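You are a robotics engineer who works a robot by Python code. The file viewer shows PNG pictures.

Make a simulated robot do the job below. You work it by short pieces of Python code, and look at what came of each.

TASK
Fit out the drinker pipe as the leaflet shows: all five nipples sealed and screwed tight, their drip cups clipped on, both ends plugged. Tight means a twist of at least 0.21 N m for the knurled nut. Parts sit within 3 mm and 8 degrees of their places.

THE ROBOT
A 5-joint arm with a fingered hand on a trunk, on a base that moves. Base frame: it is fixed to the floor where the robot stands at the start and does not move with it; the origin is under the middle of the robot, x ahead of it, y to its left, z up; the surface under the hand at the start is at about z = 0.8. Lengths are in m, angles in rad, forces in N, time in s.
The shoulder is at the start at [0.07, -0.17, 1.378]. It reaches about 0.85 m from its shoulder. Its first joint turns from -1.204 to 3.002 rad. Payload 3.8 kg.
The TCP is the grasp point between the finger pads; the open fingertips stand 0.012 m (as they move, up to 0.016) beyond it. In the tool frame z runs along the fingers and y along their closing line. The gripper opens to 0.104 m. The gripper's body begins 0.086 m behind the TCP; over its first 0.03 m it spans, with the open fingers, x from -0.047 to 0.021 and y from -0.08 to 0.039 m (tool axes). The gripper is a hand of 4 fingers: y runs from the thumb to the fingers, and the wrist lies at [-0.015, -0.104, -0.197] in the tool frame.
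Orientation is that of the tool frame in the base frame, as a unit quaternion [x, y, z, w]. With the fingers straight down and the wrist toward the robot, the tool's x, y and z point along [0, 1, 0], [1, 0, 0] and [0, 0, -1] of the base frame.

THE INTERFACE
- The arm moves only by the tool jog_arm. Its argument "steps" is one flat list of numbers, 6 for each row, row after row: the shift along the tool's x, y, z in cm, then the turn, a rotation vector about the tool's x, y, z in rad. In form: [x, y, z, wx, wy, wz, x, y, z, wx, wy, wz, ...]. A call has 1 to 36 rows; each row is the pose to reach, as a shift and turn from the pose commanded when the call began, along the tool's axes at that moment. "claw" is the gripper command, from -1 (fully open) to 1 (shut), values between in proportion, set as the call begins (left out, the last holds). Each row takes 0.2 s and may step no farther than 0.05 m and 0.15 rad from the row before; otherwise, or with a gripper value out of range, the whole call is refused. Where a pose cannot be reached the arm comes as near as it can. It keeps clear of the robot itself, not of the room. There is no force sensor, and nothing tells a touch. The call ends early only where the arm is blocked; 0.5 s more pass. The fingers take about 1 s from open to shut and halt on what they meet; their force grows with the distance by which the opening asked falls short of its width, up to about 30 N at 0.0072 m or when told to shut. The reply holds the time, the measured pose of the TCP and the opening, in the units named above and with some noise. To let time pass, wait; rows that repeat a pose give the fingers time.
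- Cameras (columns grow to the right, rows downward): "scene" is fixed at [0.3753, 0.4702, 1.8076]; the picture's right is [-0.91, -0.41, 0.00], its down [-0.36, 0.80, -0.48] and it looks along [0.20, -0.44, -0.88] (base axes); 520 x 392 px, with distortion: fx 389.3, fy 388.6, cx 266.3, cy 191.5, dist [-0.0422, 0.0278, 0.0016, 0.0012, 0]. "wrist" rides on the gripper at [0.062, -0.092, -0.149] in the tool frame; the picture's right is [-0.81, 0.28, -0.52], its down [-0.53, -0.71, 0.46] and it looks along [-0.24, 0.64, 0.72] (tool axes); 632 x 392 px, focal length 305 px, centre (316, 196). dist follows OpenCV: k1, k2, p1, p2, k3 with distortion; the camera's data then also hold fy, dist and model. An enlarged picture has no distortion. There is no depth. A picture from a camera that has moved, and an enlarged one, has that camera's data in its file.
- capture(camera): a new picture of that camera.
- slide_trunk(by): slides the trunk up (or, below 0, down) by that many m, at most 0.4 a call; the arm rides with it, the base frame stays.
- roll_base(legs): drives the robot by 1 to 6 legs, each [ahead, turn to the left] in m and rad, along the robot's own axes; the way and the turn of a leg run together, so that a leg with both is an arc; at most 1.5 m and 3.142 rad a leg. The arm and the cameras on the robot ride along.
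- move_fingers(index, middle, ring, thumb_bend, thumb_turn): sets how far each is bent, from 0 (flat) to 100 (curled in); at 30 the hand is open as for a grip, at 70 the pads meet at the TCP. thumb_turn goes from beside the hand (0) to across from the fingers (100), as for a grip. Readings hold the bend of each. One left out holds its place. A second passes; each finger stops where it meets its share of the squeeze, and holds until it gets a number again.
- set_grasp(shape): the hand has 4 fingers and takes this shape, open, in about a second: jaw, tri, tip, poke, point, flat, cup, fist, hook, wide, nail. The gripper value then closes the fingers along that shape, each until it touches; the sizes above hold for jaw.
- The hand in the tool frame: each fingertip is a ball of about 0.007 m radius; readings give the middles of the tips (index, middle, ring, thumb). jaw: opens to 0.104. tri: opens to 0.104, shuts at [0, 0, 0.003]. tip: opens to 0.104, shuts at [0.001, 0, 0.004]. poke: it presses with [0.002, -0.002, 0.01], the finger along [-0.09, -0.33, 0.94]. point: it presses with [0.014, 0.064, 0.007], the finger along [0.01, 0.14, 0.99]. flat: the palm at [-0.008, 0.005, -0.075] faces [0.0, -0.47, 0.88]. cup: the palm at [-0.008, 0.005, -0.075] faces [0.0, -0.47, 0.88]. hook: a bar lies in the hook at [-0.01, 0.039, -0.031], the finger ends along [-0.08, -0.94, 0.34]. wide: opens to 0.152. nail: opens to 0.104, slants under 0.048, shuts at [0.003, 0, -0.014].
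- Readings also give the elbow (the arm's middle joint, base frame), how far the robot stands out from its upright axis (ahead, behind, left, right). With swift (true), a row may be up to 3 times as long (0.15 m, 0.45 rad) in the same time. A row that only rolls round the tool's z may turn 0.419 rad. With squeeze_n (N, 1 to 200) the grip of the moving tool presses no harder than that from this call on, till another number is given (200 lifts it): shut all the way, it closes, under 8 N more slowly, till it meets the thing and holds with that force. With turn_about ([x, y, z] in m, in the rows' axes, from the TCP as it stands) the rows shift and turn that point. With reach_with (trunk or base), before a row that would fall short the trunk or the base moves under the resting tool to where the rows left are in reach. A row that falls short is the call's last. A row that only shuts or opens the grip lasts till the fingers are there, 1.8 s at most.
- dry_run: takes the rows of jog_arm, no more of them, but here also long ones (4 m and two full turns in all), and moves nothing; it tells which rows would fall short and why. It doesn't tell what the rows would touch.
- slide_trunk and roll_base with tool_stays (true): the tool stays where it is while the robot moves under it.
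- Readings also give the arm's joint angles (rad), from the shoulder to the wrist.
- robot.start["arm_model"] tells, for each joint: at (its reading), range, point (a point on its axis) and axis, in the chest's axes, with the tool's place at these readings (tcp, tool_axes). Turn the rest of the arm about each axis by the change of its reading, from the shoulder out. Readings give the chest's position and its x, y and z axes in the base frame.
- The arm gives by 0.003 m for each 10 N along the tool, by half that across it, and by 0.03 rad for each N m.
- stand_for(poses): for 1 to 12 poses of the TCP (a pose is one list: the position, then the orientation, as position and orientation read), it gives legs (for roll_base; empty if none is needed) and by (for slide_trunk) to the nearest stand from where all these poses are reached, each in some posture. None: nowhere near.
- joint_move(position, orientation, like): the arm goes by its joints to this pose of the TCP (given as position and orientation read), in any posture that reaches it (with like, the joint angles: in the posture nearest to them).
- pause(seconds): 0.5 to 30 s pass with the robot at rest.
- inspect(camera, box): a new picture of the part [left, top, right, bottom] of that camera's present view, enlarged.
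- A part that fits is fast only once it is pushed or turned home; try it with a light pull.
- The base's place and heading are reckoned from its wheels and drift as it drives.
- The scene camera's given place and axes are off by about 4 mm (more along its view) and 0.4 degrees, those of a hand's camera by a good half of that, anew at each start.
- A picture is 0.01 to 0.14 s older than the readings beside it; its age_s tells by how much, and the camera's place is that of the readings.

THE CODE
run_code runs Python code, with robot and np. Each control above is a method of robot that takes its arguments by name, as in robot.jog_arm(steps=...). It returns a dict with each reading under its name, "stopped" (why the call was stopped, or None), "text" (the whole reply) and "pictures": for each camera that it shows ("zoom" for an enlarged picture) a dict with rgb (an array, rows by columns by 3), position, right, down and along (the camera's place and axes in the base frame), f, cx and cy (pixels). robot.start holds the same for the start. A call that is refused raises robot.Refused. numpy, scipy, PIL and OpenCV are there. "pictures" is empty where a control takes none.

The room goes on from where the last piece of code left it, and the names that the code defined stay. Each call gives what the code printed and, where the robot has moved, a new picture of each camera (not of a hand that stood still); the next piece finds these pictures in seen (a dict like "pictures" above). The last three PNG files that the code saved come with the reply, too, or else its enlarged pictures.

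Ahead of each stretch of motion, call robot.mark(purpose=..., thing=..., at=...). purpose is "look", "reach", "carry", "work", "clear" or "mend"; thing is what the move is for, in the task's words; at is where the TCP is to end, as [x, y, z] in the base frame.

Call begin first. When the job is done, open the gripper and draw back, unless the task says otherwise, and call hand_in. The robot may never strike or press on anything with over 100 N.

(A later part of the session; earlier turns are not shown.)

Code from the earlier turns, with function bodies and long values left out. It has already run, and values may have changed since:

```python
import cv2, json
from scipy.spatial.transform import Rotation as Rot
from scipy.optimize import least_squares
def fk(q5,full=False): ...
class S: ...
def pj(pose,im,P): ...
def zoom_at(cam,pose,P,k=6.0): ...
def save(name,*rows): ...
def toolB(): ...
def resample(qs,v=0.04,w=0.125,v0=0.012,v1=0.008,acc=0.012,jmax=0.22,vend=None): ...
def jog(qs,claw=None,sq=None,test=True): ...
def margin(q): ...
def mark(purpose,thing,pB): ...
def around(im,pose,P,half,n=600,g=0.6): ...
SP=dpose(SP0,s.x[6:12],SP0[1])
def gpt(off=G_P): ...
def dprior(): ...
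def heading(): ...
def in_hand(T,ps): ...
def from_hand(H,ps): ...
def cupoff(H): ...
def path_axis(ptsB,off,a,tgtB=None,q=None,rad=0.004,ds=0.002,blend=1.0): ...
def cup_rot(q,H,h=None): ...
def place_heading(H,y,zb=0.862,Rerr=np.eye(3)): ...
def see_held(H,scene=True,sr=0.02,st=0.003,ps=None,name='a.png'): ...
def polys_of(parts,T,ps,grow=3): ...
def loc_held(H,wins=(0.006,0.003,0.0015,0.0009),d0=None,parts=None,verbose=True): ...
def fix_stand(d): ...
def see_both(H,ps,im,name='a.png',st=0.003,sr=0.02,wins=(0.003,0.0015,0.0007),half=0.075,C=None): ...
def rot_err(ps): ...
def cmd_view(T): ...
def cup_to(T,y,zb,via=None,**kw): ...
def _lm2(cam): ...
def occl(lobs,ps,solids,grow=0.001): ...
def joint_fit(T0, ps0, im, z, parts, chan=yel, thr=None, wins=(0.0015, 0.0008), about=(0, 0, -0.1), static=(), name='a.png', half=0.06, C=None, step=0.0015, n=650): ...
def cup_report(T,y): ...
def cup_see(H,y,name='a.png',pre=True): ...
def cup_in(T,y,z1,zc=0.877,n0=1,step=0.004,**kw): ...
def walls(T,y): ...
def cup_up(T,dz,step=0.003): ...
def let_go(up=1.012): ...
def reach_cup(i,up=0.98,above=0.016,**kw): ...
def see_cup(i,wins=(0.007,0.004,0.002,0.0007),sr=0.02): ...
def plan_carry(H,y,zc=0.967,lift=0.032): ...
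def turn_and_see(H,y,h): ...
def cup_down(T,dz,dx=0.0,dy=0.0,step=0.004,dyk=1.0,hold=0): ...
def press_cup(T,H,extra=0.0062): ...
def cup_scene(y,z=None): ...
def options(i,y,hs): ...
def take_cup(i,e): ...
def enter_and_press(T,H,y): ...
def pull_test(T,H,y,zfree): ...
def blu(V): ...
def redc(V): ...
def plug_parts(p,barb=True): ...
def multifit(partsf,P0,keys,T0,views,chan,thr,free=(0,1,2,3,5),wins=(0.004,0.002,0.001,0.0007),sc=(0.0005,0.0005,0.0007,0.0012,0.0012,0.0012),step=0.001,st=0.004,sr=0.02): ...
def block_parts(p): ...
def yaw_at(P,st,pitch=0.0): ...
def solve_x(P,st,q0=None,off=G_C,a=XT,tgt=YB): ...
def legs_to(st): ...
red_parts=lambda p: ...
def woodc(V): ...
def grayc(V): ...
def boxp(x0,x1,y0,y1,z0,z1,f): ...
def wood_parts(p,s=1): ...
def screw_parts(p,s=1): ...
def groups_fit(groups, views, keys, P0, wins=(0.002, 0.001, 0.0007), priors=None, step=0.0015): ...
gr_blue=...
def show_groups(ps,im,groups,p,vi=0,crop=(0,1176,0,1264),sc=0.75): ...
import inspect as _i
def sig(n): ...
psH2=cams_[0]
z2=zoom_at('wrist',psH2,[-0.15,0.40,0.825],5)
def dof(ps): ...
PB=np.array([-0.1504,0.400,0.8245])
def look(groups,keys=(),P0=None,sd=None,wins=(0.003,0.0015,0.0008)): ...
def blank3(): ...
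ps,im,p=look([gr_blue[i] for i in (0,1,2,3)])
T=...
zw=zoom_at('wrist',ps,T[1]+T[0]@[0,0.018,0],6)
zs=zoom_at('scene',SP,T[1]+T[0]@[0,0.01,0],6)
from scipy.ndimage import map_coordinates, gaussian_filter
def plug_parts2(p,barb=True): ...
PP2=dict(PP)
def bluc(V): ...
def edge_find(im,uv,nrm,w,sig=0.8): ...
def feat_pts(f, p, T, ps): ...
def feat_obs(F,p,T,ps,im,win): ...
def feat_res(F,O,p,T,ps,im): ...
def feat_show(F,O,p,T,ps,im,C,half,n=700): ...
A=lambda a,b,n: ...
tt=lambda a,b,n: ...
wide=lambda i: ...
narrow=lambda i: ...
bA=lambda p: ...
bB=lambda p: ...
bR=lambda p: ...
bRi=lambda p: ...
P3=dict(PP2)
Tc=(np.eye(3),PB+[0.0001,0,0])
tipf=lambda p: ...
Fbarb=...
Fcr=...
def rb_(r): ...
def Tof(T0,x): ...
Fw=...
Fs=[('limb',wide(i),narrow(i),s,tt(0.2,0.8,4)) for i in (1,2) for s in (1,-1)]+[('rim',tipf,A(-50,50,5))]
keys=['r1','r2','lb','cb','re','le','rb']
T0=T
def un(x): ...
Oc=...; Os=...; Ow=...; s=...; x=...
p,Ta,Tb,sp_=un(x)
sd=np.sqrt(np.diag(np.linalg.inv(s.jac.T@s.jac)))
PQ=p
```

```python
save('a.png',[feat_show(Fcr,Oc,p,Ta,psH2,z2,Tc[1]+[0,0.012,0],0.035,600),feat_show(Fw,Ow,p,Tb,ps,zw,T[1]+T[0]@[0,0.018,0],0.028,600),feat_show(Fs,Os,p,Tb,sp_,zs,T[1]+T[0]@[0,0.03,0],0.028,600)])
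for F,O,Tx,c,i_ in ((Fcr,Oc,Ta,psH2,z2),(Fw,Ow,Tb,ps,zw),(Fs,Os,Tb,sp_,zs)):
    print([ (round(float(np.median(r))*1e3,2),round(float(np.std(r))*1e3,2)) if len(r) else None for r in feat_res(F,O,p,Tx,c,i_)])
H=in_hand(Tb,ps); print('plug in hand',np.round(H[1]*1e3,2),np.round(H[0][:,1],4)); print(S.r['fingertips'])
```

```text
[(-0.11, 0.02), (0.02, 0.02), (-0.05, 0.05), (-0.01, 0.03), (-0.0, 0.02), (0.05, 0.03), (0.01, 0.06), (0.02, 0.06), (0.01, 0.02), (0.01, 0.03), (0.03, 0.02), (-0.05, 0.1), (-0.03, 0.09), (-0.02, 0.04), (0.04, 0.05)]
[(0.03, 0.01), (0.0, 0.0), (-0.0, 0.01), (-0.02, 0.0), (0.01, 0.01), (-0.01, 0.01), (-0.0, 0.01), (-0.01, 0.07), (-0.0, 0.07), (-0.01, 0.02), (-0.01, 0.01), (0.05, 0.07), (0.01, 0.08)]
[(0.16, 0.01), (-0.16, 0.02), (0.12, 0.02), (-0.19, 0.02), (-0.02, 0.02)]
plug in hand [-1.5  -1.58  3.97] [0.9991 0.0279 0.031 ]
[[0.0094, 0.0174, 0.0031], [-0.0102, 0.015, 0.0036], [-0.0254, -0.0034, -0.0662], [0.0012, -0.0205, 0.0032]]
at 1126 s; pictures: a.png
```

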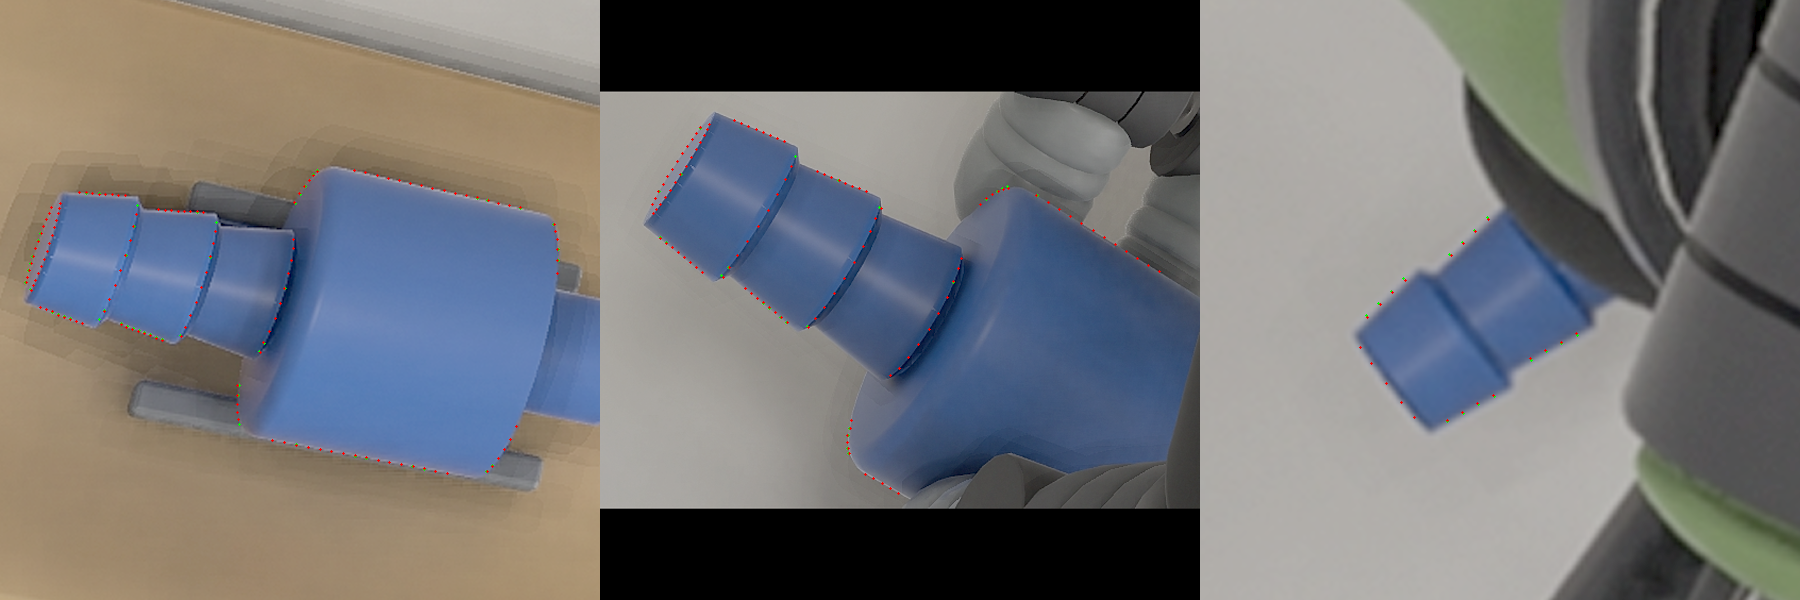

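```python
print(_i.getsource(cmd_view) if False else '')
def cview(T):
    p,R=toolB(); return R.T@T[0][:,1],R.T@(T[1]-p)
ac,oc=cview(Tb); print(ac,oc)
st=(S.CB[1][0],S.CB[1][1],heading(),S.CB[1][2])
for y in (0.424,0.417,0.410,0.399,0.393):
    q,e,pit=solve_x((0,y,0.859),st,q0=S.q,off=oc,a=ac); print(y,np.round(q,3),e,round(pit,2),round(margin(q),2))
```

```text
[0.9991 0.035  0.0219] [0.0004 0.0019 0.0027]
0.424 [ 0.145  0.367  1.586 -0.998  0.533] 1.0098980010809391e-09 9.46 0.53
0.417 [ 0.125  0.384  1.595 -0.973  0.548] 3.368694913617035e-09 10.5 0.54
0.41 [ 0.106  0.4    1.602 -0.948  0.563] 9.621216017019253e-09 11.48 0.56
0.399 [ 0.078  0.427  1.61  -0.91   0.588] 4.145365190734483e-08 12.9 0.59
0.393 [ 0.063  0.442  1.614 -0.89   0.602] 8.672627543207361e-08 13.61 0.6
at 1126 s; pictures: none, as the robot has not moved
```

```python
def fit_feat(T0,views,p,wins=(0.001,0.0005,0.0003,0.0003),st=0.003,sr=0.05):
    # views: (features,pose,picture,sigma)
    x=np.zeros(7)
    def cam(c,x): return (SP[0],SP[1]+SP[0][:,0]*x[5]+SP[0][:,1]*x[6]) if c is SP else c
    for win in wins:
        OO=[feat_obs(F,p,Tof(T0,x),cam(c,x),i_,0.0012 if c is SP else win) for F,c,i_,sg in views]
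        def f(x):
            return np.r_[np.concatenate([rb_(np.concatenate(feat_res(F,O,p,Tof(T0,x),cam(c,x),i_))/max(sg,win/6))*(0.4 if c is SP else 0.6) for (F,c,i_,sg),O in zip(views,OO)]),x[:5]/np.r_[st,st,st,sr,sr],x[5:]/0.0006]
        s=least_squares(f,x,x_scale=1e-3); x=s.x
    T=Tof(T0,x); sd=np.sqrt(np.diag(np.linalg.inv(s.jac.T@s.jac)))
    print('plug',np.round(T[1]*1e3,2),'axis',np.round(T[0][:,1],4),'tip',np.round((T[1]-0.028*T[0][:,1])*1e3,2),'sd',np.round(sd[:3]*1e3,2),np.round(np.degrees(sd[3:5]),2),'scene',np.round(x[5:]*1e3,2),
          [round(float(np.median(np.abs(np.concatenate(feat_res(F,O,p,T,cam(c,x),i_)))))*1e3,3) for (F,c,i_,sg),O in zip(views,OO)])
    S.pics=[feat_show(F,O,p,T,cam(c,x),i_,T[1]+T[0]@[0,0.018,0],0.03,500) for (F,c,i_,sg),O in zip(views,OO)]
    return T
def meas_blue(H,scene=True):
    ps,im,p=look([gr_blue[i] for i in (0,2,3)]); T0=from_hand(H,ps)
    zw=zoom_at('wrist',ps,T0[1]+T0[0]@[0,0.018,0],6); v=[(Fw,ps,zw,0.00006)]
    if scene: zs=zoom_at('scene',SP,T0[1]+T0[0]@[0,0.03,0],6); v.append((Fs,SP,zs,0.0002))
    T=fit_feat(T0,v,PQ); Hn=in_hand(T,ps); print('in hand',np.round(Hn[1]*1e3,2),np.round(Hn[0][:,1],4))
    save('a.png',S.pics); save('b.png',show_groups(ps,im,[gr_blue[i] for i in (0,2,3)],p,0,(600,1176,600,1264),1.0))
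    return ps,im,T,Hn
qs=resample(path_axis([(0,0.4162,0.859)],oc,ac,tgtB=(0,1,0),blend=0.9,ds=0.001),v=0.008,w=0.2,v0=0.006,v1=0.004); print(len(qs))
jog(qs); ps,im,T,H=meas_blue(H)
```

```text
4
[(0, 0, 17, 0.19), (1, 0, 35, 0.23), (2, 0, 33, 0.17)]
x [-0.49 -0.14  0.11 -0.7   0.46  0.88] sd [0.41 0.35 0.51 2.85 2.88 4.8 ]
d [2.67 1.25 2.59] [ 0.78 -0.54 -0.29]
plug [ -0.33 415.24 859.65] axis [-0.0202  0.9998  0.0039] tip [  0.24 387.25 859.54] sd [0.13 0.03 0.13] [0.12 0.11] scene [0.08 0.2 ] [0.009, 0.111]
in hand [-1.83 -1.52  3.92] [0.9996 0.0083 0.0265]
at 1127 s; pictures: scene, wrist, a.png, b.png
```

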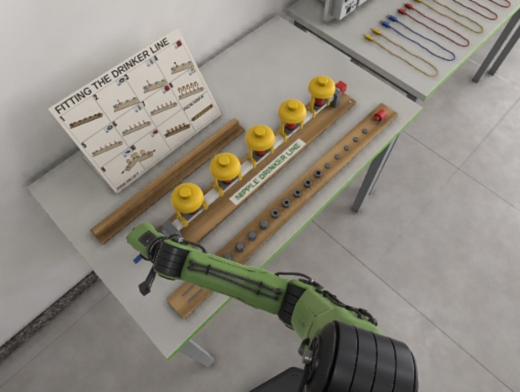

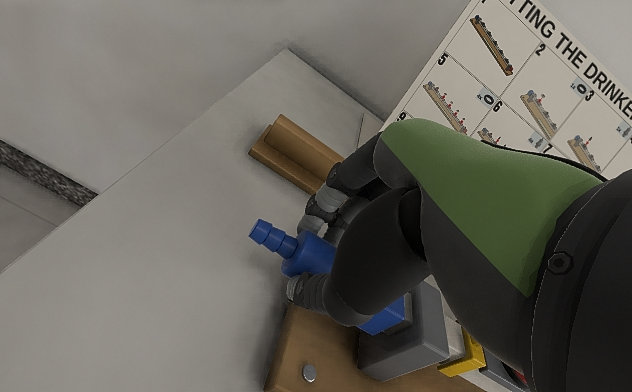

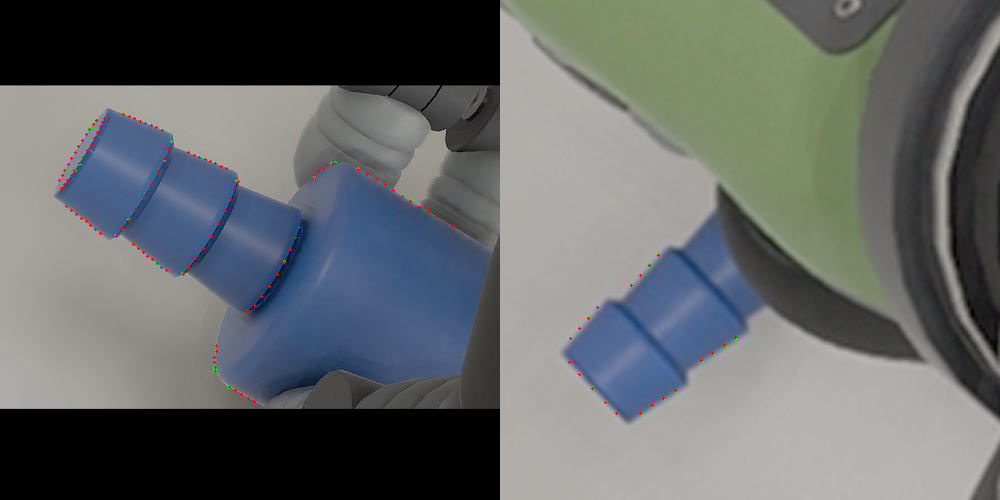

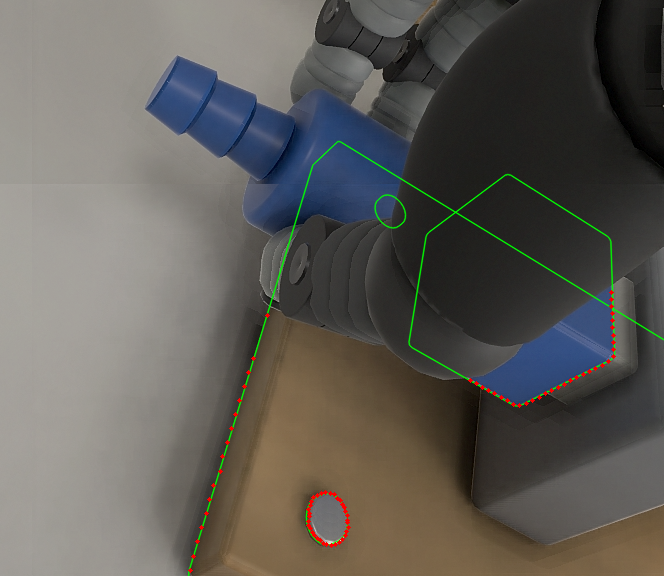

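```python
ac,oc=cview(T)
ac=ac*0.7+0.3*(toolB()[1].T@np.array([0,1,0])); ac/=np.linalg.norm(ac)
otip=oc-0.028*cview(T)[0]
mark('work','blue connector',[0,0.4005,0.8625])
qs=resample(path_axis([(0,0.385,0.859),(0,0.3745,0.859)],otip,ac,tgtB=(0,1,0),blend=0.3,ds=0.001,rad=0.001),v=0.004,w=0.2,v0=0.003,v1=0.003); print(len(qs))
jog(qs); print(S.r['fingertips']); ps,im,T,H=meas_blue(H)
```

```text
4
[[0.0094, 0.0156, 0.0042], [-0.0075, 0.0149, 0.003], [-0.0254, -0.0034, -0.0662], [0.0012, -0.0205, 0.0032]]
[(0, 0, 21, 0.13), (1, 0, 35, 0.16), (2, 0, 19, 0.06)]
x [-0.25  0.28 -0.26 -0.6   0.05 -1.49] sd [0.35 0.33 0.62 2.75 2.87 4.25]
d [3.06 3.13 2.31] [ 0.73 -0.45 -0.3 ]
plug [  0.14 405.38 858.69] axis [-0.0123  0.9999 -0.0038] tip [  0.48 377.38 858.79] sd [0.14 0.03 0.14] [0.12 0.12] scene [-0.21  0.18] [0.008, 0.137]
in hand [-0.85 -1.59  3.97] [0.9996 0.0011 0.0292]
at 1128 s; pictures: scene, wrist, a.png, b.png
```

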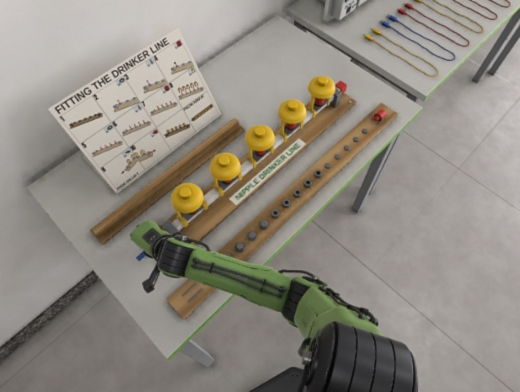

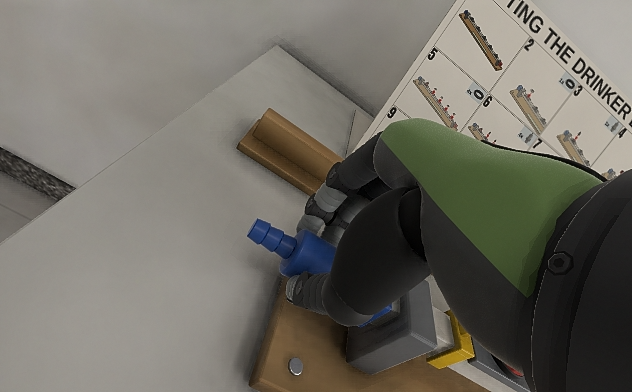

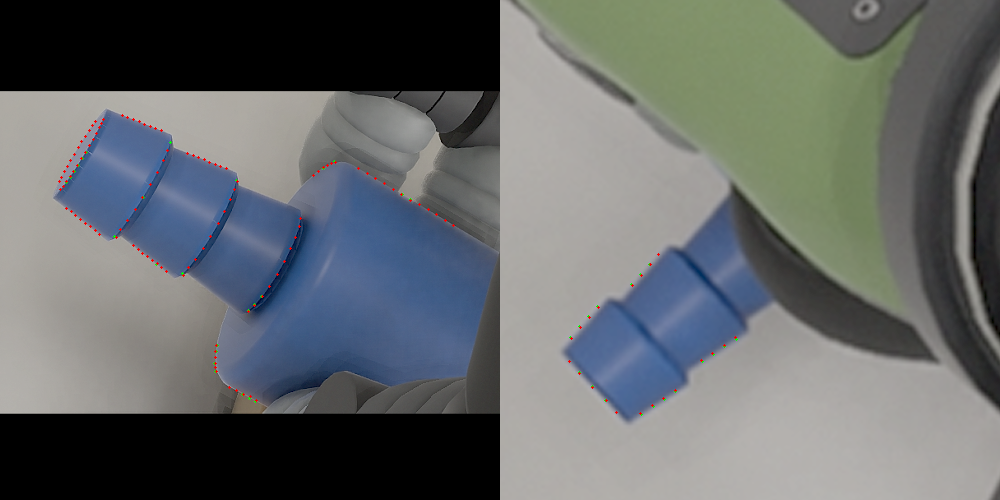

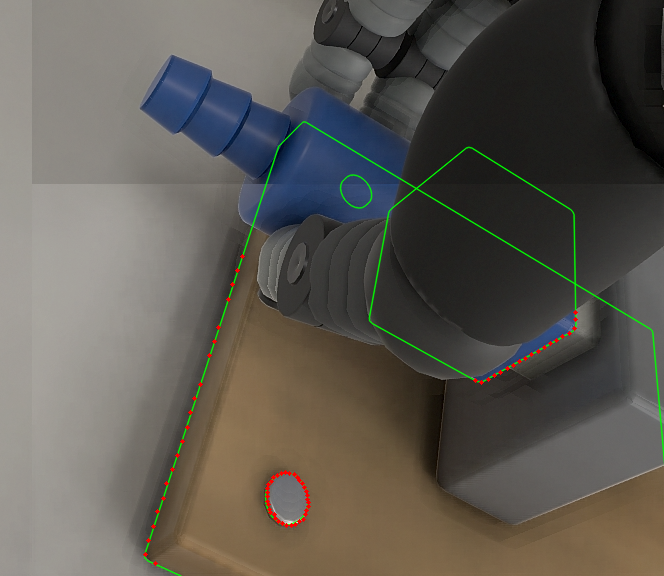

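```python
def push_y(dy,v=0.003):
    c=gpt(otip); qs=resample(path_axis([c+[0,dy,0]],otip,ac,tgtB=(0,1,0),ds=0.001),v=v,w=0.2,v0=v,v1=v); print(len(qs),'rows; tip cmd',np.round((c+[0,dy,0])*1e3,1)); return jog(qs)
push_y(-0.009); print(S.r['fingertips']); ps,im,T,H=meas_blue(H)
```

```text
4 rows; tip cmd [ -0.  365.5 859. ]
[[0.0095, 0.0172, 0.0039], [-0.0072, 0.0138, 0.0032], [-0.0254, -0.0034, -0.0662], [0.0035, -0.0215, 0.003]]
[(0, 0, 16, 0.13), (1, 0, 35, 0.17), (2, 0, 6, 0.02)]
x [-0.58  2.58 -0.4  -0.12 -0.08 -0.06] sd [0.39 0.36 0.78 2.79 2.89 4.71]
d [3.45 8.2  3.58] [ 1.16 -0.52 -0.3 ]
plug [  0.75 403.01 859.64] axis [-0.0251  0.9973  0.0686] tip [  1.45 375.08 857.72] sd [0.18 0.05 0.17] [0.13 0.12] scene [0.36 0.3 ] [0.02, 0.129]
in hand [ 0.66 -1.47  4.31] [ 0.9993  0.0029 -0.0373]
at 1130 s; pictures: scene, wrist, a.png, b.png
```

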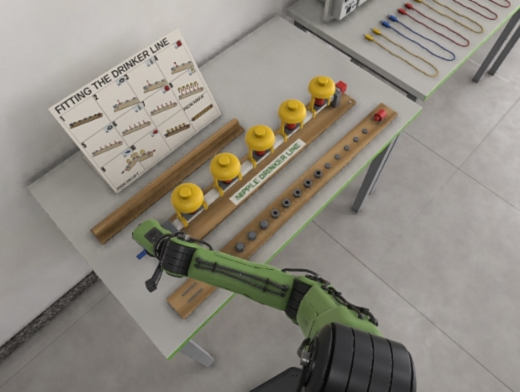

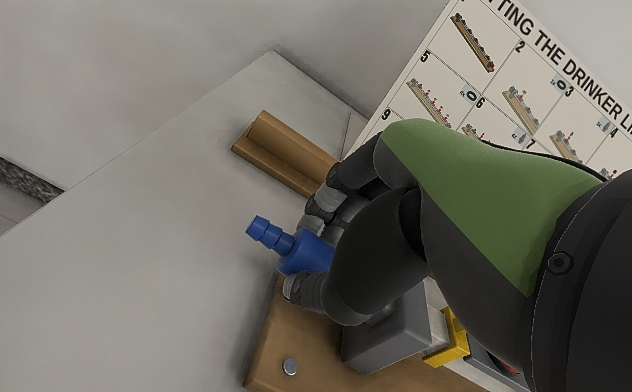

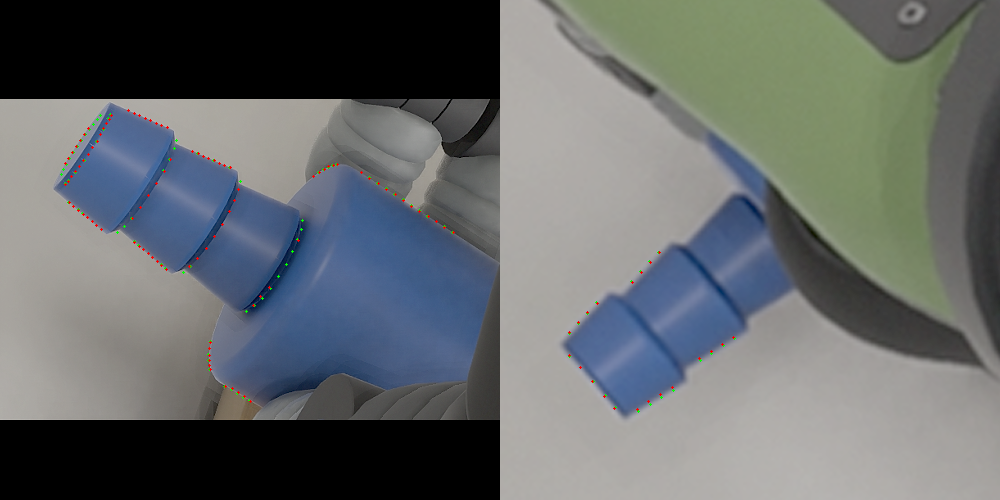

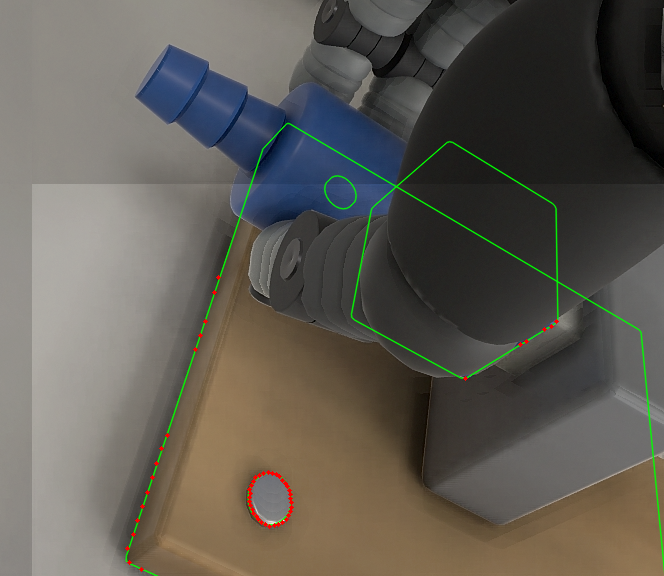

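```python
zw=zoom_at('wrist',ps,T[1]+T[0]@[0,0.018,0],6); zs=zoom_at('scene',SP,T[1]+T[0]@[0,0.03,0],6)
def robust_feat(T0,views,p,dys=(-0.002,-0.001,0,0.001,0.002)):
    import io,contextlib
    best=None
    for dy in dys:
        buf=io.StringIO()
        with contextlib.redirect_stdout(buf): Tn=fit_feat((T0[0],T0[1]+T0[0][:,1]*dy),views,p)
        F,c,i_,sg=views[0]; O=feat_obs(F,p,Tn,c,i_,0.0003); r=np.concatenate(feat_res(F,O,p,Tn,c,i_)); sc=np.sum(np.abs(r)<0.00005)
        if best is None or sc>best[0]: best=(sc,Tn,buf.getvalue(),S.pics)
    print(best[0],best[2],end=''); S.pics=best[3]; return best[1]
T=robust_feat((np.eye(3),T[1].copy()),[(Fw,ps,zw,0.00006),(Fs,SP,zs,0.0002)],PQ); H=in_hand(T,ps); print('in hand',np.round(H[1]*1e3,2),np.round(H[0][:,1],4))
save('a.png',S.pics); print(np.round(dprior()[:3]*1e3,2),np.round(np.degrees(dprior()[3:]),2))
```

```text
99 plug [  0.52 403.2  859.87] axis [0.0097 0.9994 0.0329] tip [  0.25 375.22 858.95] sd [0.15 0.03 0.14] [0.12 0.12] scene [-0.12  0.26] [0.007, 0.13]
in hand [ 0.86 -1.64  4.04] [0.9996 0.0288 0.0053]
[4.03 5.62 3.98] [ 1.17 -0.52 -0.3 ]
at 1130 s; pictures: a.png
```

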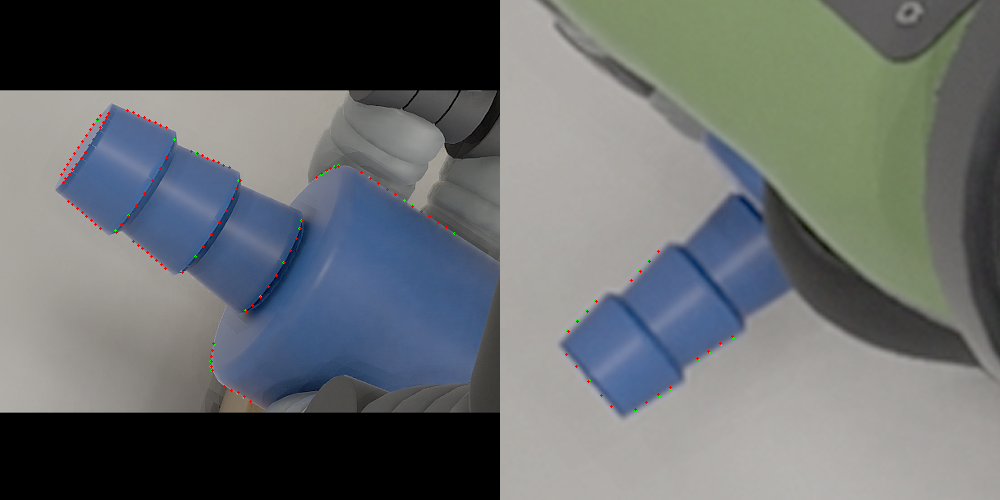

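```python
print([k for k in S.r if k not in('text','pictures')])
for L in S.log[-5:]:
    print({k:(np.round(v,4).tolist() if not isinstance(v,(str,type(None),dict)) else v) for k,v in L.items() if k in('position','time','chest','joints','qcmd','chest_position','joint_angles')})
print(S.r['text'][:900])
z=robot.inspect(camera='scene',box=[95,125,185,193])['pictures']['zoom']['rgb']
z2_=robot.inspect(camera='scene',box=[150,85,240,153])['pictures']['zoom']['rgb']
save('a.png',[cv2.resize(z,None,fx=1.5,fy=1.5,interpolation=cv2.INTER_CUBIC),cv2.resize(z2_,None,fx=1.5,fy=1.5,interpolation=cv2.INTER_CUBIC)])
```

```text
['stopped', 'time', 'position', 'orientation', 'grip_width', 'shape', 'bend', 'fingertips', 'joint angles', 'elbow', "joints allow a turn about the tool's z of", 'trunk travel left (down, up)', 'robot x, y, heading', 'stands out', 'chest position', 'chest axes']
{'time': 1123.7, 'position': [0.6552, 0.324, 0.8287]}
{'time': 1126.0, 'position': [0.8068, 0.2928, 0.8624], 'qcmd': [0.2042, 0.3556, 1.5492, -1.1115, 0.5725]}
{'time': 1127.2, 'position': [0.8025, 0.2862, 0.8639], 'qcmd': [0.123, 0.3854, 1.5955, -0.9698, 0.5497]}
{'time': 1128.3, 'position': [0.7992, 0.2745, 0.8625], 'qcmd': [0.1024, 0.4117, 1.6008, -0.9536, 0.5789]}
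{'time': 1129.6, 'position': [0.7984, 0.2722, 0.8629], 'qcmd': [0.0792, 0.4337, 1.6078, -0.9226, 0.5994]}
time: 1129.6
position: [0.7984, 0.2722, 0.8629]
orientation: [0.808, 0.578, 0.077, 0.083]
grip_width: 0.0191
shape: tri
bend: [63.0, 65.0, 100.0, 58.0, 100.0]
fingertips: [[0.0095, 0.0172, 0.0039], [-0.0072, 0.0138, 0.0032], [-0.0254, -0.0034, -0.0662], [0.0035, -0.0215, 0.003]]
joint angles: [0.091, 0.428, 0.0, 1.607, 0.0, -0.92, 0.609]
elbow: [0.3687, 0.2678, 1.0245]
joints allow a turn about the tool's z of: [0.0, 0.0]
trunk travel left (down, up): [-0.781, 0.159]
robot x, y, heading: [0.202, 0.5585, 0.133]
stands out: [0.595, 0.272, 0.309, 0.412]
chest position: [0.2024, 0.5621, 1.3286]
chest axes: [[0.9914, 0.1312, -0.0011], [-0.1312, 0.9914, -0.0017], [0.0009, 0.0018, 1.0]]
at 1130 s; pictures: a.png
```

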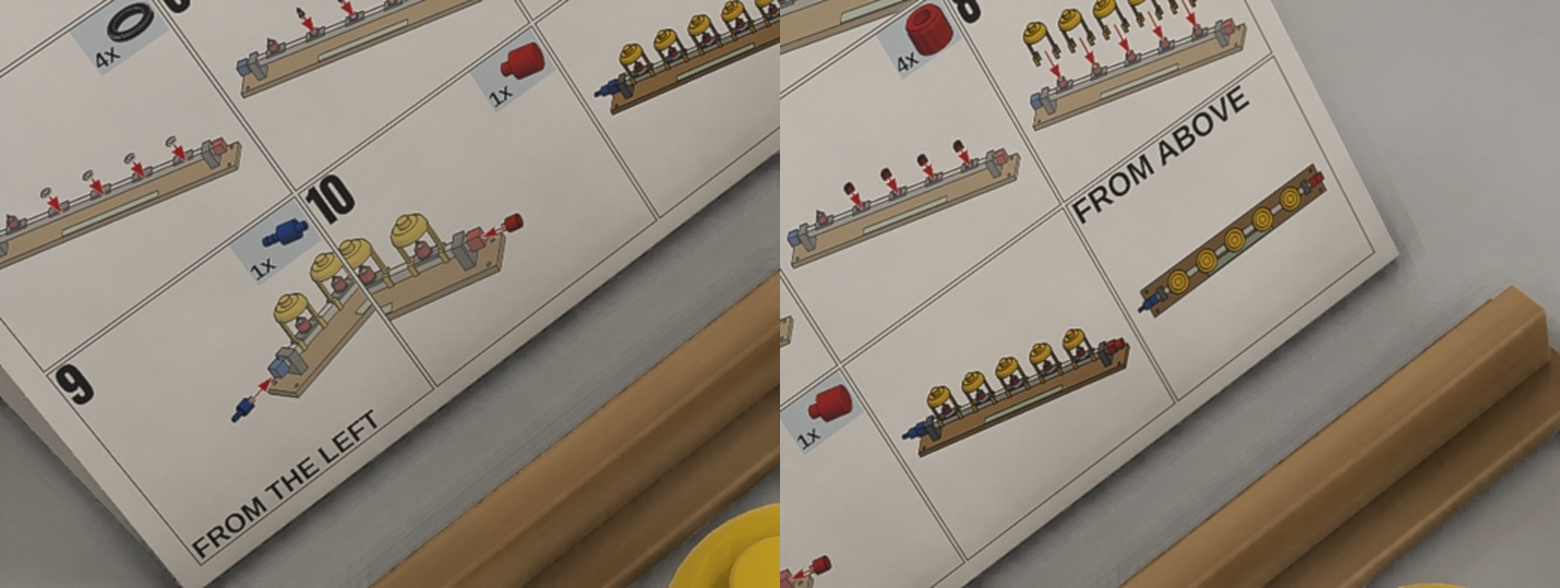

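```python
print(S.log[-1].keys())
def jac(q,off):
    p,R=fk(q); J=[];W=[]
    for k in range(5):
        dq=np.array(q,float); dq[k]+=1e-6; p2,R2=fk(dq); J.append(S.CB[0]@((p2+R2@off)-(p+R@off))/1e-6); W.append(S.CB[0]@Rot.from_matrix(R2@R.T).as_rotvec()/1e-6)
    return np.array(J).T,np.array(W).T
J,Wj=jac(S.q,oc); print(np.round(J,3)); print(np.round(Wj,2))
for L in S.log[-7:]:
    if 'qcmd' in L:
        ja=np.array(L.get('joint angles',L.get('q',np.zeros(7))))
        print(L['time'],np.round((ja[[0,1,3,5,6]] if len(ja)==7 else ja)-L['qcmd'],4),L.get('chest axes',[0,0,0])[2],L.get('chest position'))
```

```text
dict_keys(['stopped', 'time', 'position', 'orientation', 'grip_width', 'shape', 'bend', 'fingertips', 'joint angles', 'elbow', "joints allow a turn about the tool's z of", 'trunk travel left (down, up)', 'robot x, y, heading', 'stands out', 'chest position', 'chest axes', 'qcmd'])
[[ 0.418  0.219  0.076  0.132  0.009]
 [ 0.216 -0.458  0.233  0.128  0.035]
 [ 0.478  0.199  0.386  0.128  0.011]]
[[ 0.46 -0.89  0.39  0.39  0.76]
 [-0.89 -0.46 -0.82 -0.82  0.03]
 [ 0.   -0.08  0.42  0.42 -0.65]]
1120.7 [ 0.0082 -0.0016 -0.0062  0.0111  0.0039] [0.0001, -0.0001, 1.0] [0.2016, 0.5594, 1.3295]
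1126.0 [ 0.0088  0.0004 -0.0042  0.0035  0.0065] [0.0001, -0.0002, 1.0] [0.2016, 0.5593, 1.3295]
1127.2 [ 0.004   0.0016 -0.0005  0.0078  0.0123] [-0.0001, -0.0003, 1.0] [0.2013, 0.5591, 1.3295]
1128.3 [ 0.0076 -0.0017 -0.0018  0.0046  0.0071] [0.0, 0.0003, 1.0] [0.2015, 0.5607, 1.3283]
1129.6 [ 0.0118 -0.0057 -0.0008  0.0026  0.0096] [0.0009, 0.0018, 1.0] [0.2024, 0.5621, 1.3286]
at 1130 s; pictures: none, as the robot has not moved
```

```python
def meas_blue(H,scene=True):
    ps,im,p=look([gr_blue[i] for i in (0,2,3)]); T0=from_hand(H,ps)
    zw=zoom_at('wrist',ps,T0[1]+T0[0]@[0,0.018,0],6); v=[(Fw,ps,zw,0.00006)]
    if scene: zs=zoom_at('scene',SP,T0[1]+T0[0]@[0,0.03,0],6); v.append((Fs,SP,zs,0.0002))
    T=robust_feat(T0,v,PQ,dys=(-0.003,-0.002,-0.001,0,0.001,0.002,0.003)); Hn=in_hand(T,ps); print('in hand',np.round(Hn[1]*1e3,2),np.round(Hn[0][:,1],4),'chest',S.r['chest axes'][2],S.r['fingertips'])
    save('a.png',S.pics); save('b.png',show_groups(ps,im,[gr_blue[i] for i in (0,2,3)],p,0,(600,1176,600,1264),1.0))
    return ps,im,T,Hn
c=gpt(otip); qs=resample(path_axis([c+[-0.0006,-0.0005,-0.0013],c+[-0.0007,-0.003,-0.0016]],otip,ac,tgtB=(0,1,0),ds=0.0005,rad=0.0005),v=0.0015,w=0.2,v0=0.0015,v1=0.0015); print(len(qs))
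jog(qs); ps,im,T,H=meas_blue(H)
```

```text
3
[(0, 0, 14, 0.07), (1, 0, 34, 0.14)]
x [-0.82  2.31 -0.37 -0.05 -0.07  0.34] sd [0.4  0.38 0.81 2.98 2.97 5.99]
d [3.41 7.06 3.8 ] [ 0.98 -0.4  -0.35]
101 plug [ -0.07 399.15 858.56] axis [-0.021   0.9997 -0.0083] tip [  0.52 371.16 858.79] sd [0.14 0.03 0.14] [0.12 0.13] scene [-0.36  0.43] [0.009, 0.145]
in hand [ 0.97 -1.48  3.99] [ 0.9993 -0.0105  0.0352] chest [0.0005, 0.0017, 1.0] [[0.01, 0.0162, 0.0042], [-0.0071, 0.0154, 0.0022], [-0.0254, -0.0034, -0.0662], [0.001, -0.0215, 0.0031]]
at 1131 s; pictures: scene, wrist, a.png, b.png
```

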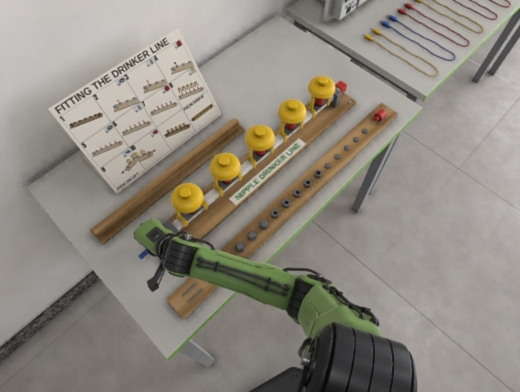

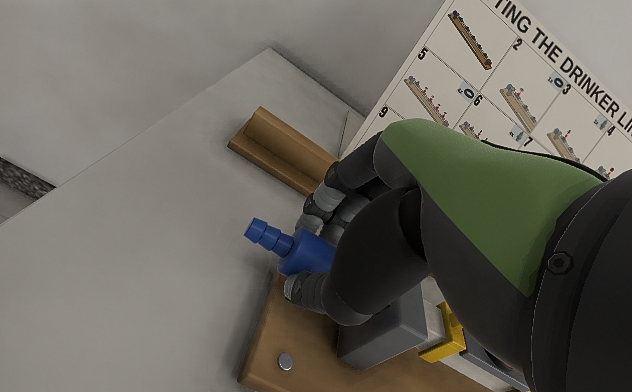

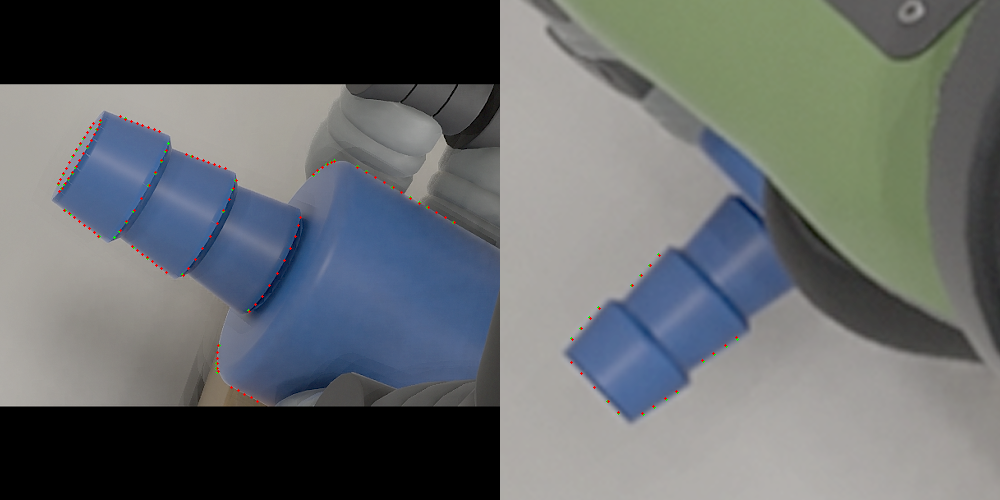

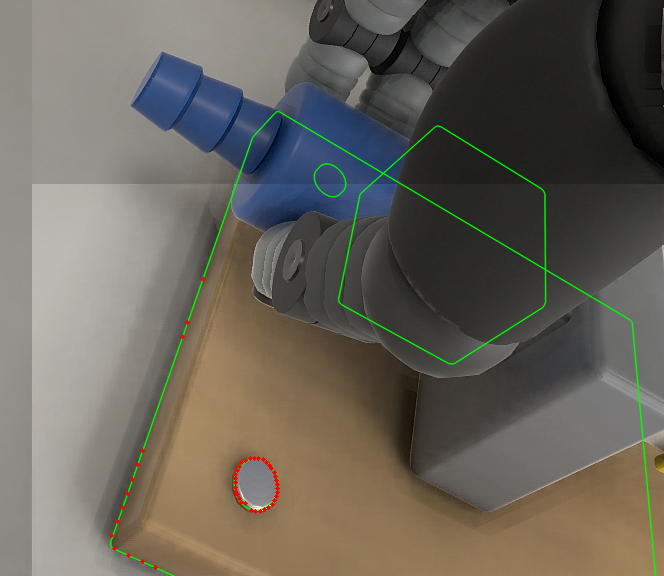

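```python
push_y(-0.0018,v=0.002); ps,im,T,H=meas_blue(H); zs0=zoom_at('scene',SP,[0,0.43,0.859],6); Thome=T
```

```text
1 rows; tip cmd [ -0.7 360.7 857.4]
[(0, 0, 12, 0.07), (1, 0, 35, 0.12)]
x [-0.86  1.87 -0.19 -0.01 -0.05 -0.36] sd [0.41 0.4  0.82 2.98 2.97 6.33]
d [3.8  7.95 4.07] [ 1.28 -0.65 -0.28]
100 plug [  0.3  398.51 858.84] axis [-0.0047  1.      0.0083] tip [  0.43 370.51 858.61] sd [0.14 0.03 0.14] [0.12 0.13] scene [-0.12 -0.01] [0.009, 0.118]
in hand [ 1.21 -1.51  3.98] [0.9996 0.0091 0.0279] chest [0.0005, 0.0025, 1.0] [[0.0097, 0.0176, 0.0039], [-0.0078, 0.0146, 0.0035], [-0.0254, -0.0034, -0.0662], [0.001, -0.0215, 0.0031]]
at 1131 s; pictures: scene, wrist, a.png, b.png
```

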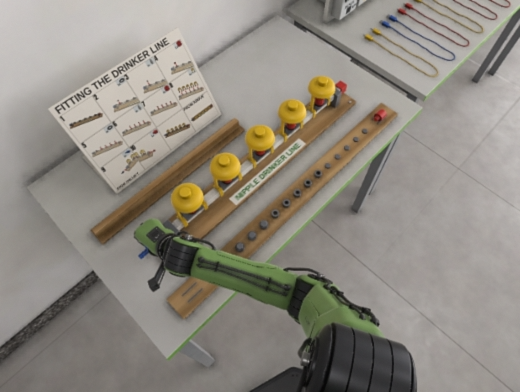

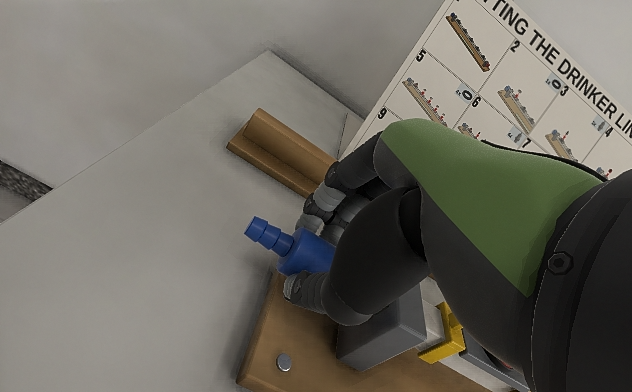

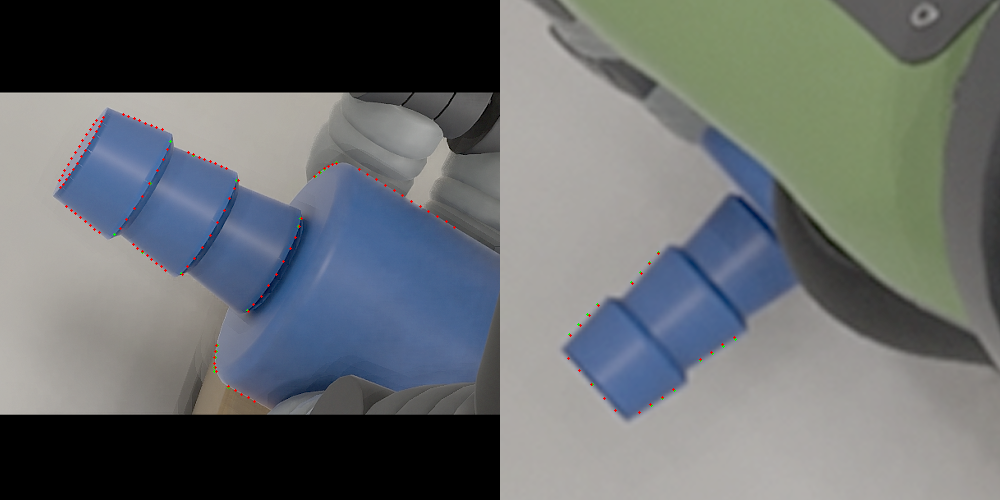

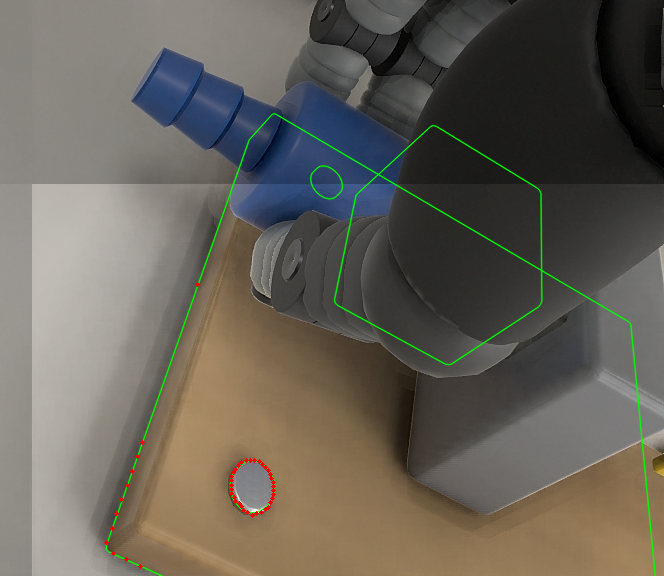

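```python
qs=resample(path_axis([(-0.0002,0.3722,0.8587)],otip,ac,tgtB=(0,1,0),ds=0.001),v=0.004,w=0.2,v0=0.004,v1=0.002); print(len(qs))
jog(qs); ps,im,T,H=meas_blue(H)
```

```text
3
[(0, 0, 16, 0.05), (1, 0, 35, 0.17)]
x [ 0.09 -0.35 -0.18 -0.06 -0.21 -1.28] sd [0.39 0.39 0.81 2.98 2.97 5.95]
d [ 3.52 -0.96  2.61] [ 0.7  -0.41 -0.7 ]
100 plug [  0.49 398.89 858.62] axis [-0.0055  1.      0.002 ] tip [  0.65 370.89 858.57] sd [0.14 0.03 0.14] [0.12 0.12] scene [-0.34  0.34] [0.011, 0.15]
in hand [-0.97 -1.52  4.04] [0.9997 0.0022 0.0229] chest [0.0002, 0.0, 1.0] [[0.0091, 0.0159, 0.004], [-0.0092, 0.0155, 0.0025], [-0.0254, -0.0034, -0.0662], [0.0012, -0.0209, 0.0031]]
at 1132 s; pictures: scene, wrist, a.png, b.png
```

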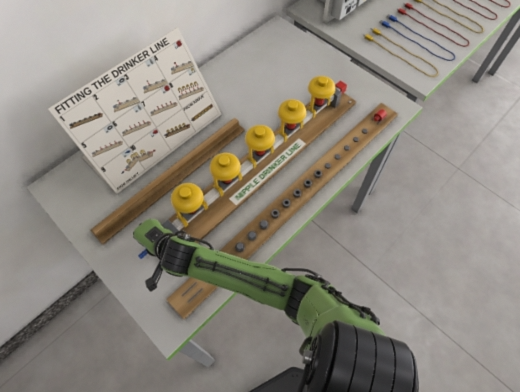

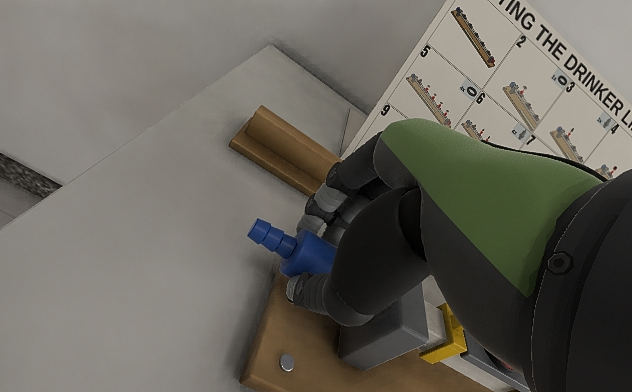

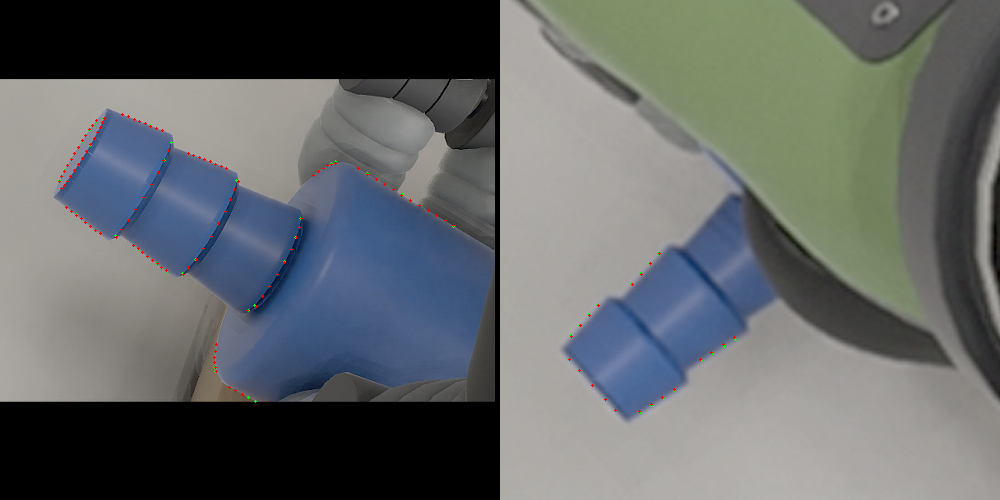

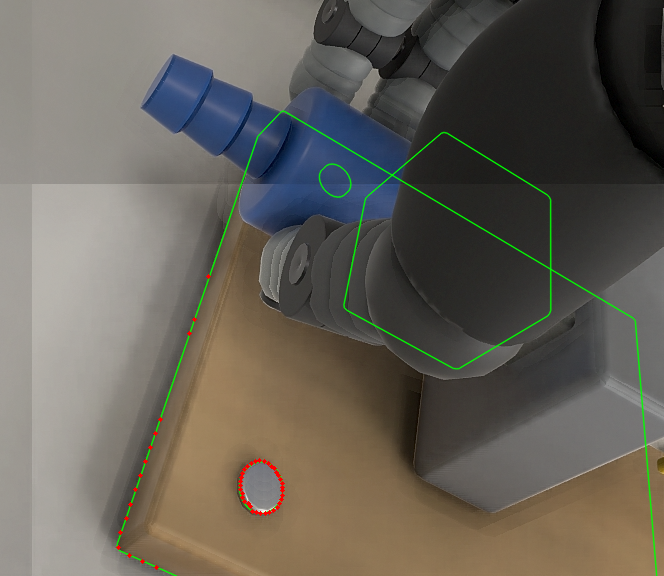

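```python
push_y(0.0022,v=0.002); ps,im,T,H=meas_blue(H)
```

```text
2 rows; tip cmd [ -0.2 374.4 858.7]
[(0, 0, 20, 0.09), (1, 0, 35, 0.14)]
x [-1.02 -0.59 -0.27 -0.09 -0.14 -0.94] sd [0.39 0.37 0.8  2.98 2.97 5.65]
d [ 2.94 -2.01  2.77] [ 0.65 -0.64 -0.57]
101 plug [ -0.19 399.02 858.98] axis [-0.0203  0.9998 -0.0027] tip [  0.38 371.02 859.06] sd [0.13 0.03 0.14] [0.12 0.11] scene [-0.31  0.35] [0.011, 0.136]
in hand [-1.97 -1.6   3.81] [ 0.9997 -0.0108  0.0241] chest [-0.0006, -0.0009, 1.0] [[0.0091, 0.0159, 0.004], [-0.0092, 0.0155, 0.0025], [-0.0254, -0.0034, -0.0662], [-0.0005, -0.0204, 0.0025]]
at 1133 s; pictures: scene, wrist, a.png, b.png
```

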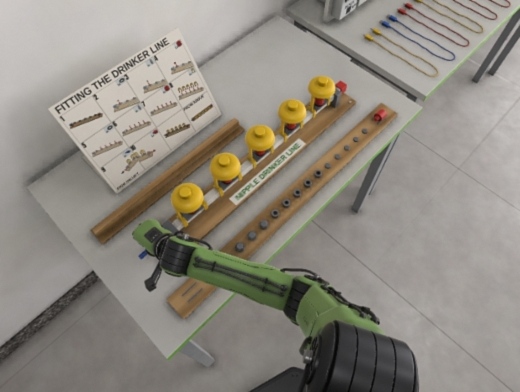

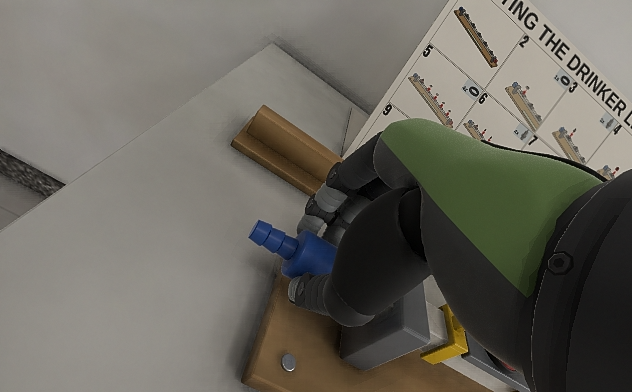

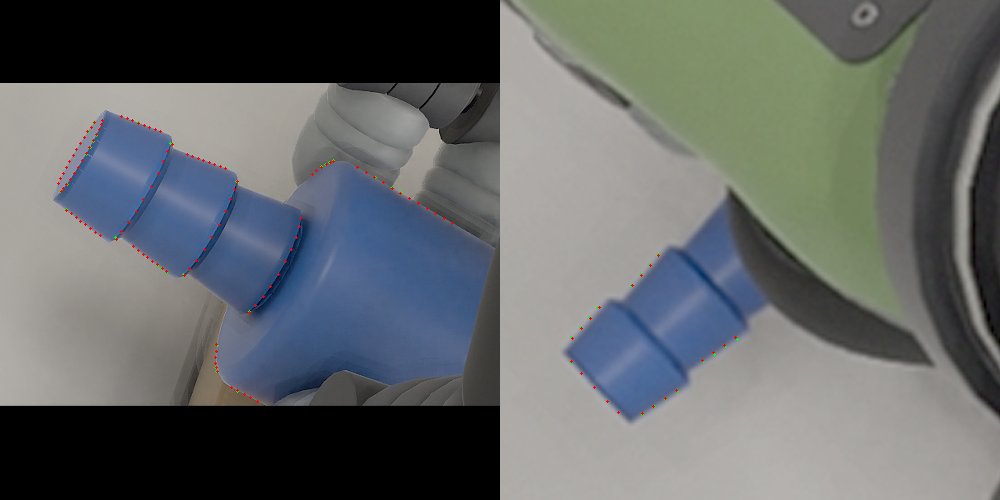

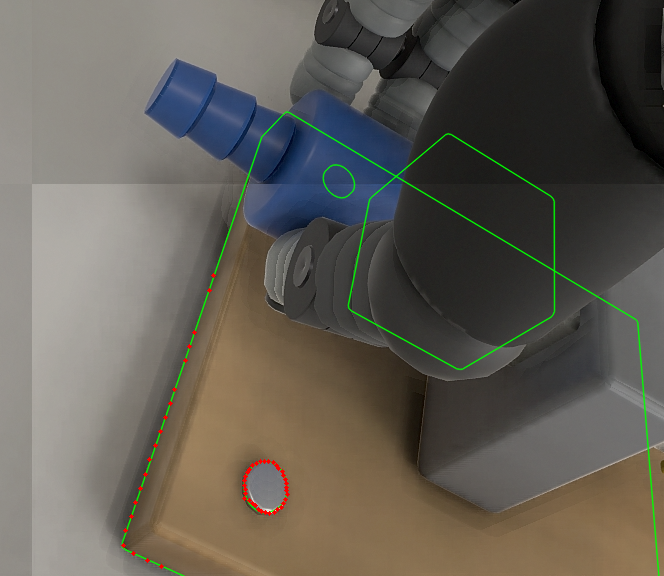

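```python
c=gpt(otip)
stR=(-0.656,-0.33,np.radians(26),S.CB[1][2])
for P in [(-0.1505,-0.4005,1.0),(-0.1505,-0.4005,0.8245),(0,-0.425,0.859),(0,-0.4005,0.859),(0,-0.39,0.859)]:
    q,e,pit=solve_x(P,stR); print(P,np.round(q,3),e<1e-6,round(pit,2),round(margin(q),2))
for cy in (-0.30,-0.31,-0.32):
    print(cy,[round(solve_x(P,(-0.656,cy,np.radians(26),1.33))[2],1) for P in [(-0.1505,-0.4005,0.8245),(0,-0.425,0.859),(0,-0.4005,0.859)]])
for cy in (-0.34,-0.35,-0.36):
    print(cy,[round(solve_x(P,(-0.656,cy,np.radians(26),1.33))[2],1) for P in [(-0.1505,-0.4005,0.8245),(0,-0.425,0.859),(0,-0.4005,0.859)]])
```

```text
(-0.1505, -0.4005, 1.0) [-0.109  0.494  2.431 -1.61   0.694] True 10.47 0.08
(-0.1505, -0.4005, 0.8245) [-0.163  0.33   1.925 -1.233  0.596] True -2.34 0.49
(0, -0.425, 0.859) [ 0.086  0.44   1.602 -0.928  0.593] True 12.44 0.6
(0, -0.4005, 0.859) [ 0.153  0.381  1.579 -1.018  0.537] True 8.9 0.54
(0, -0.39, 0.859) [ 0.184  0.356  1.564 -1.059  0.515] True 7.12 0.52
-0.3 [np.float64(1.8), np.float64(15.8), np.float64(13.1)]
-0.31 [np.float64(0.6), np.float64(14.8), np.float64(11.8)]
-0.32 [np.float64(-0.8), np.float64(13.7), np.float64(10.4)]
-0.34 [np.float64(-4.0), np.float64(11.1), np.float64(7.2)]
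-0.35 [np.float64(-5.9), np.float64(9.6), np.float64(5.4)]
-0.36 [np.float64(-7.9), np.float64(8.0), np.float64(3.4)]
at 1133 s; pictures: none, as the robot has not moved
```

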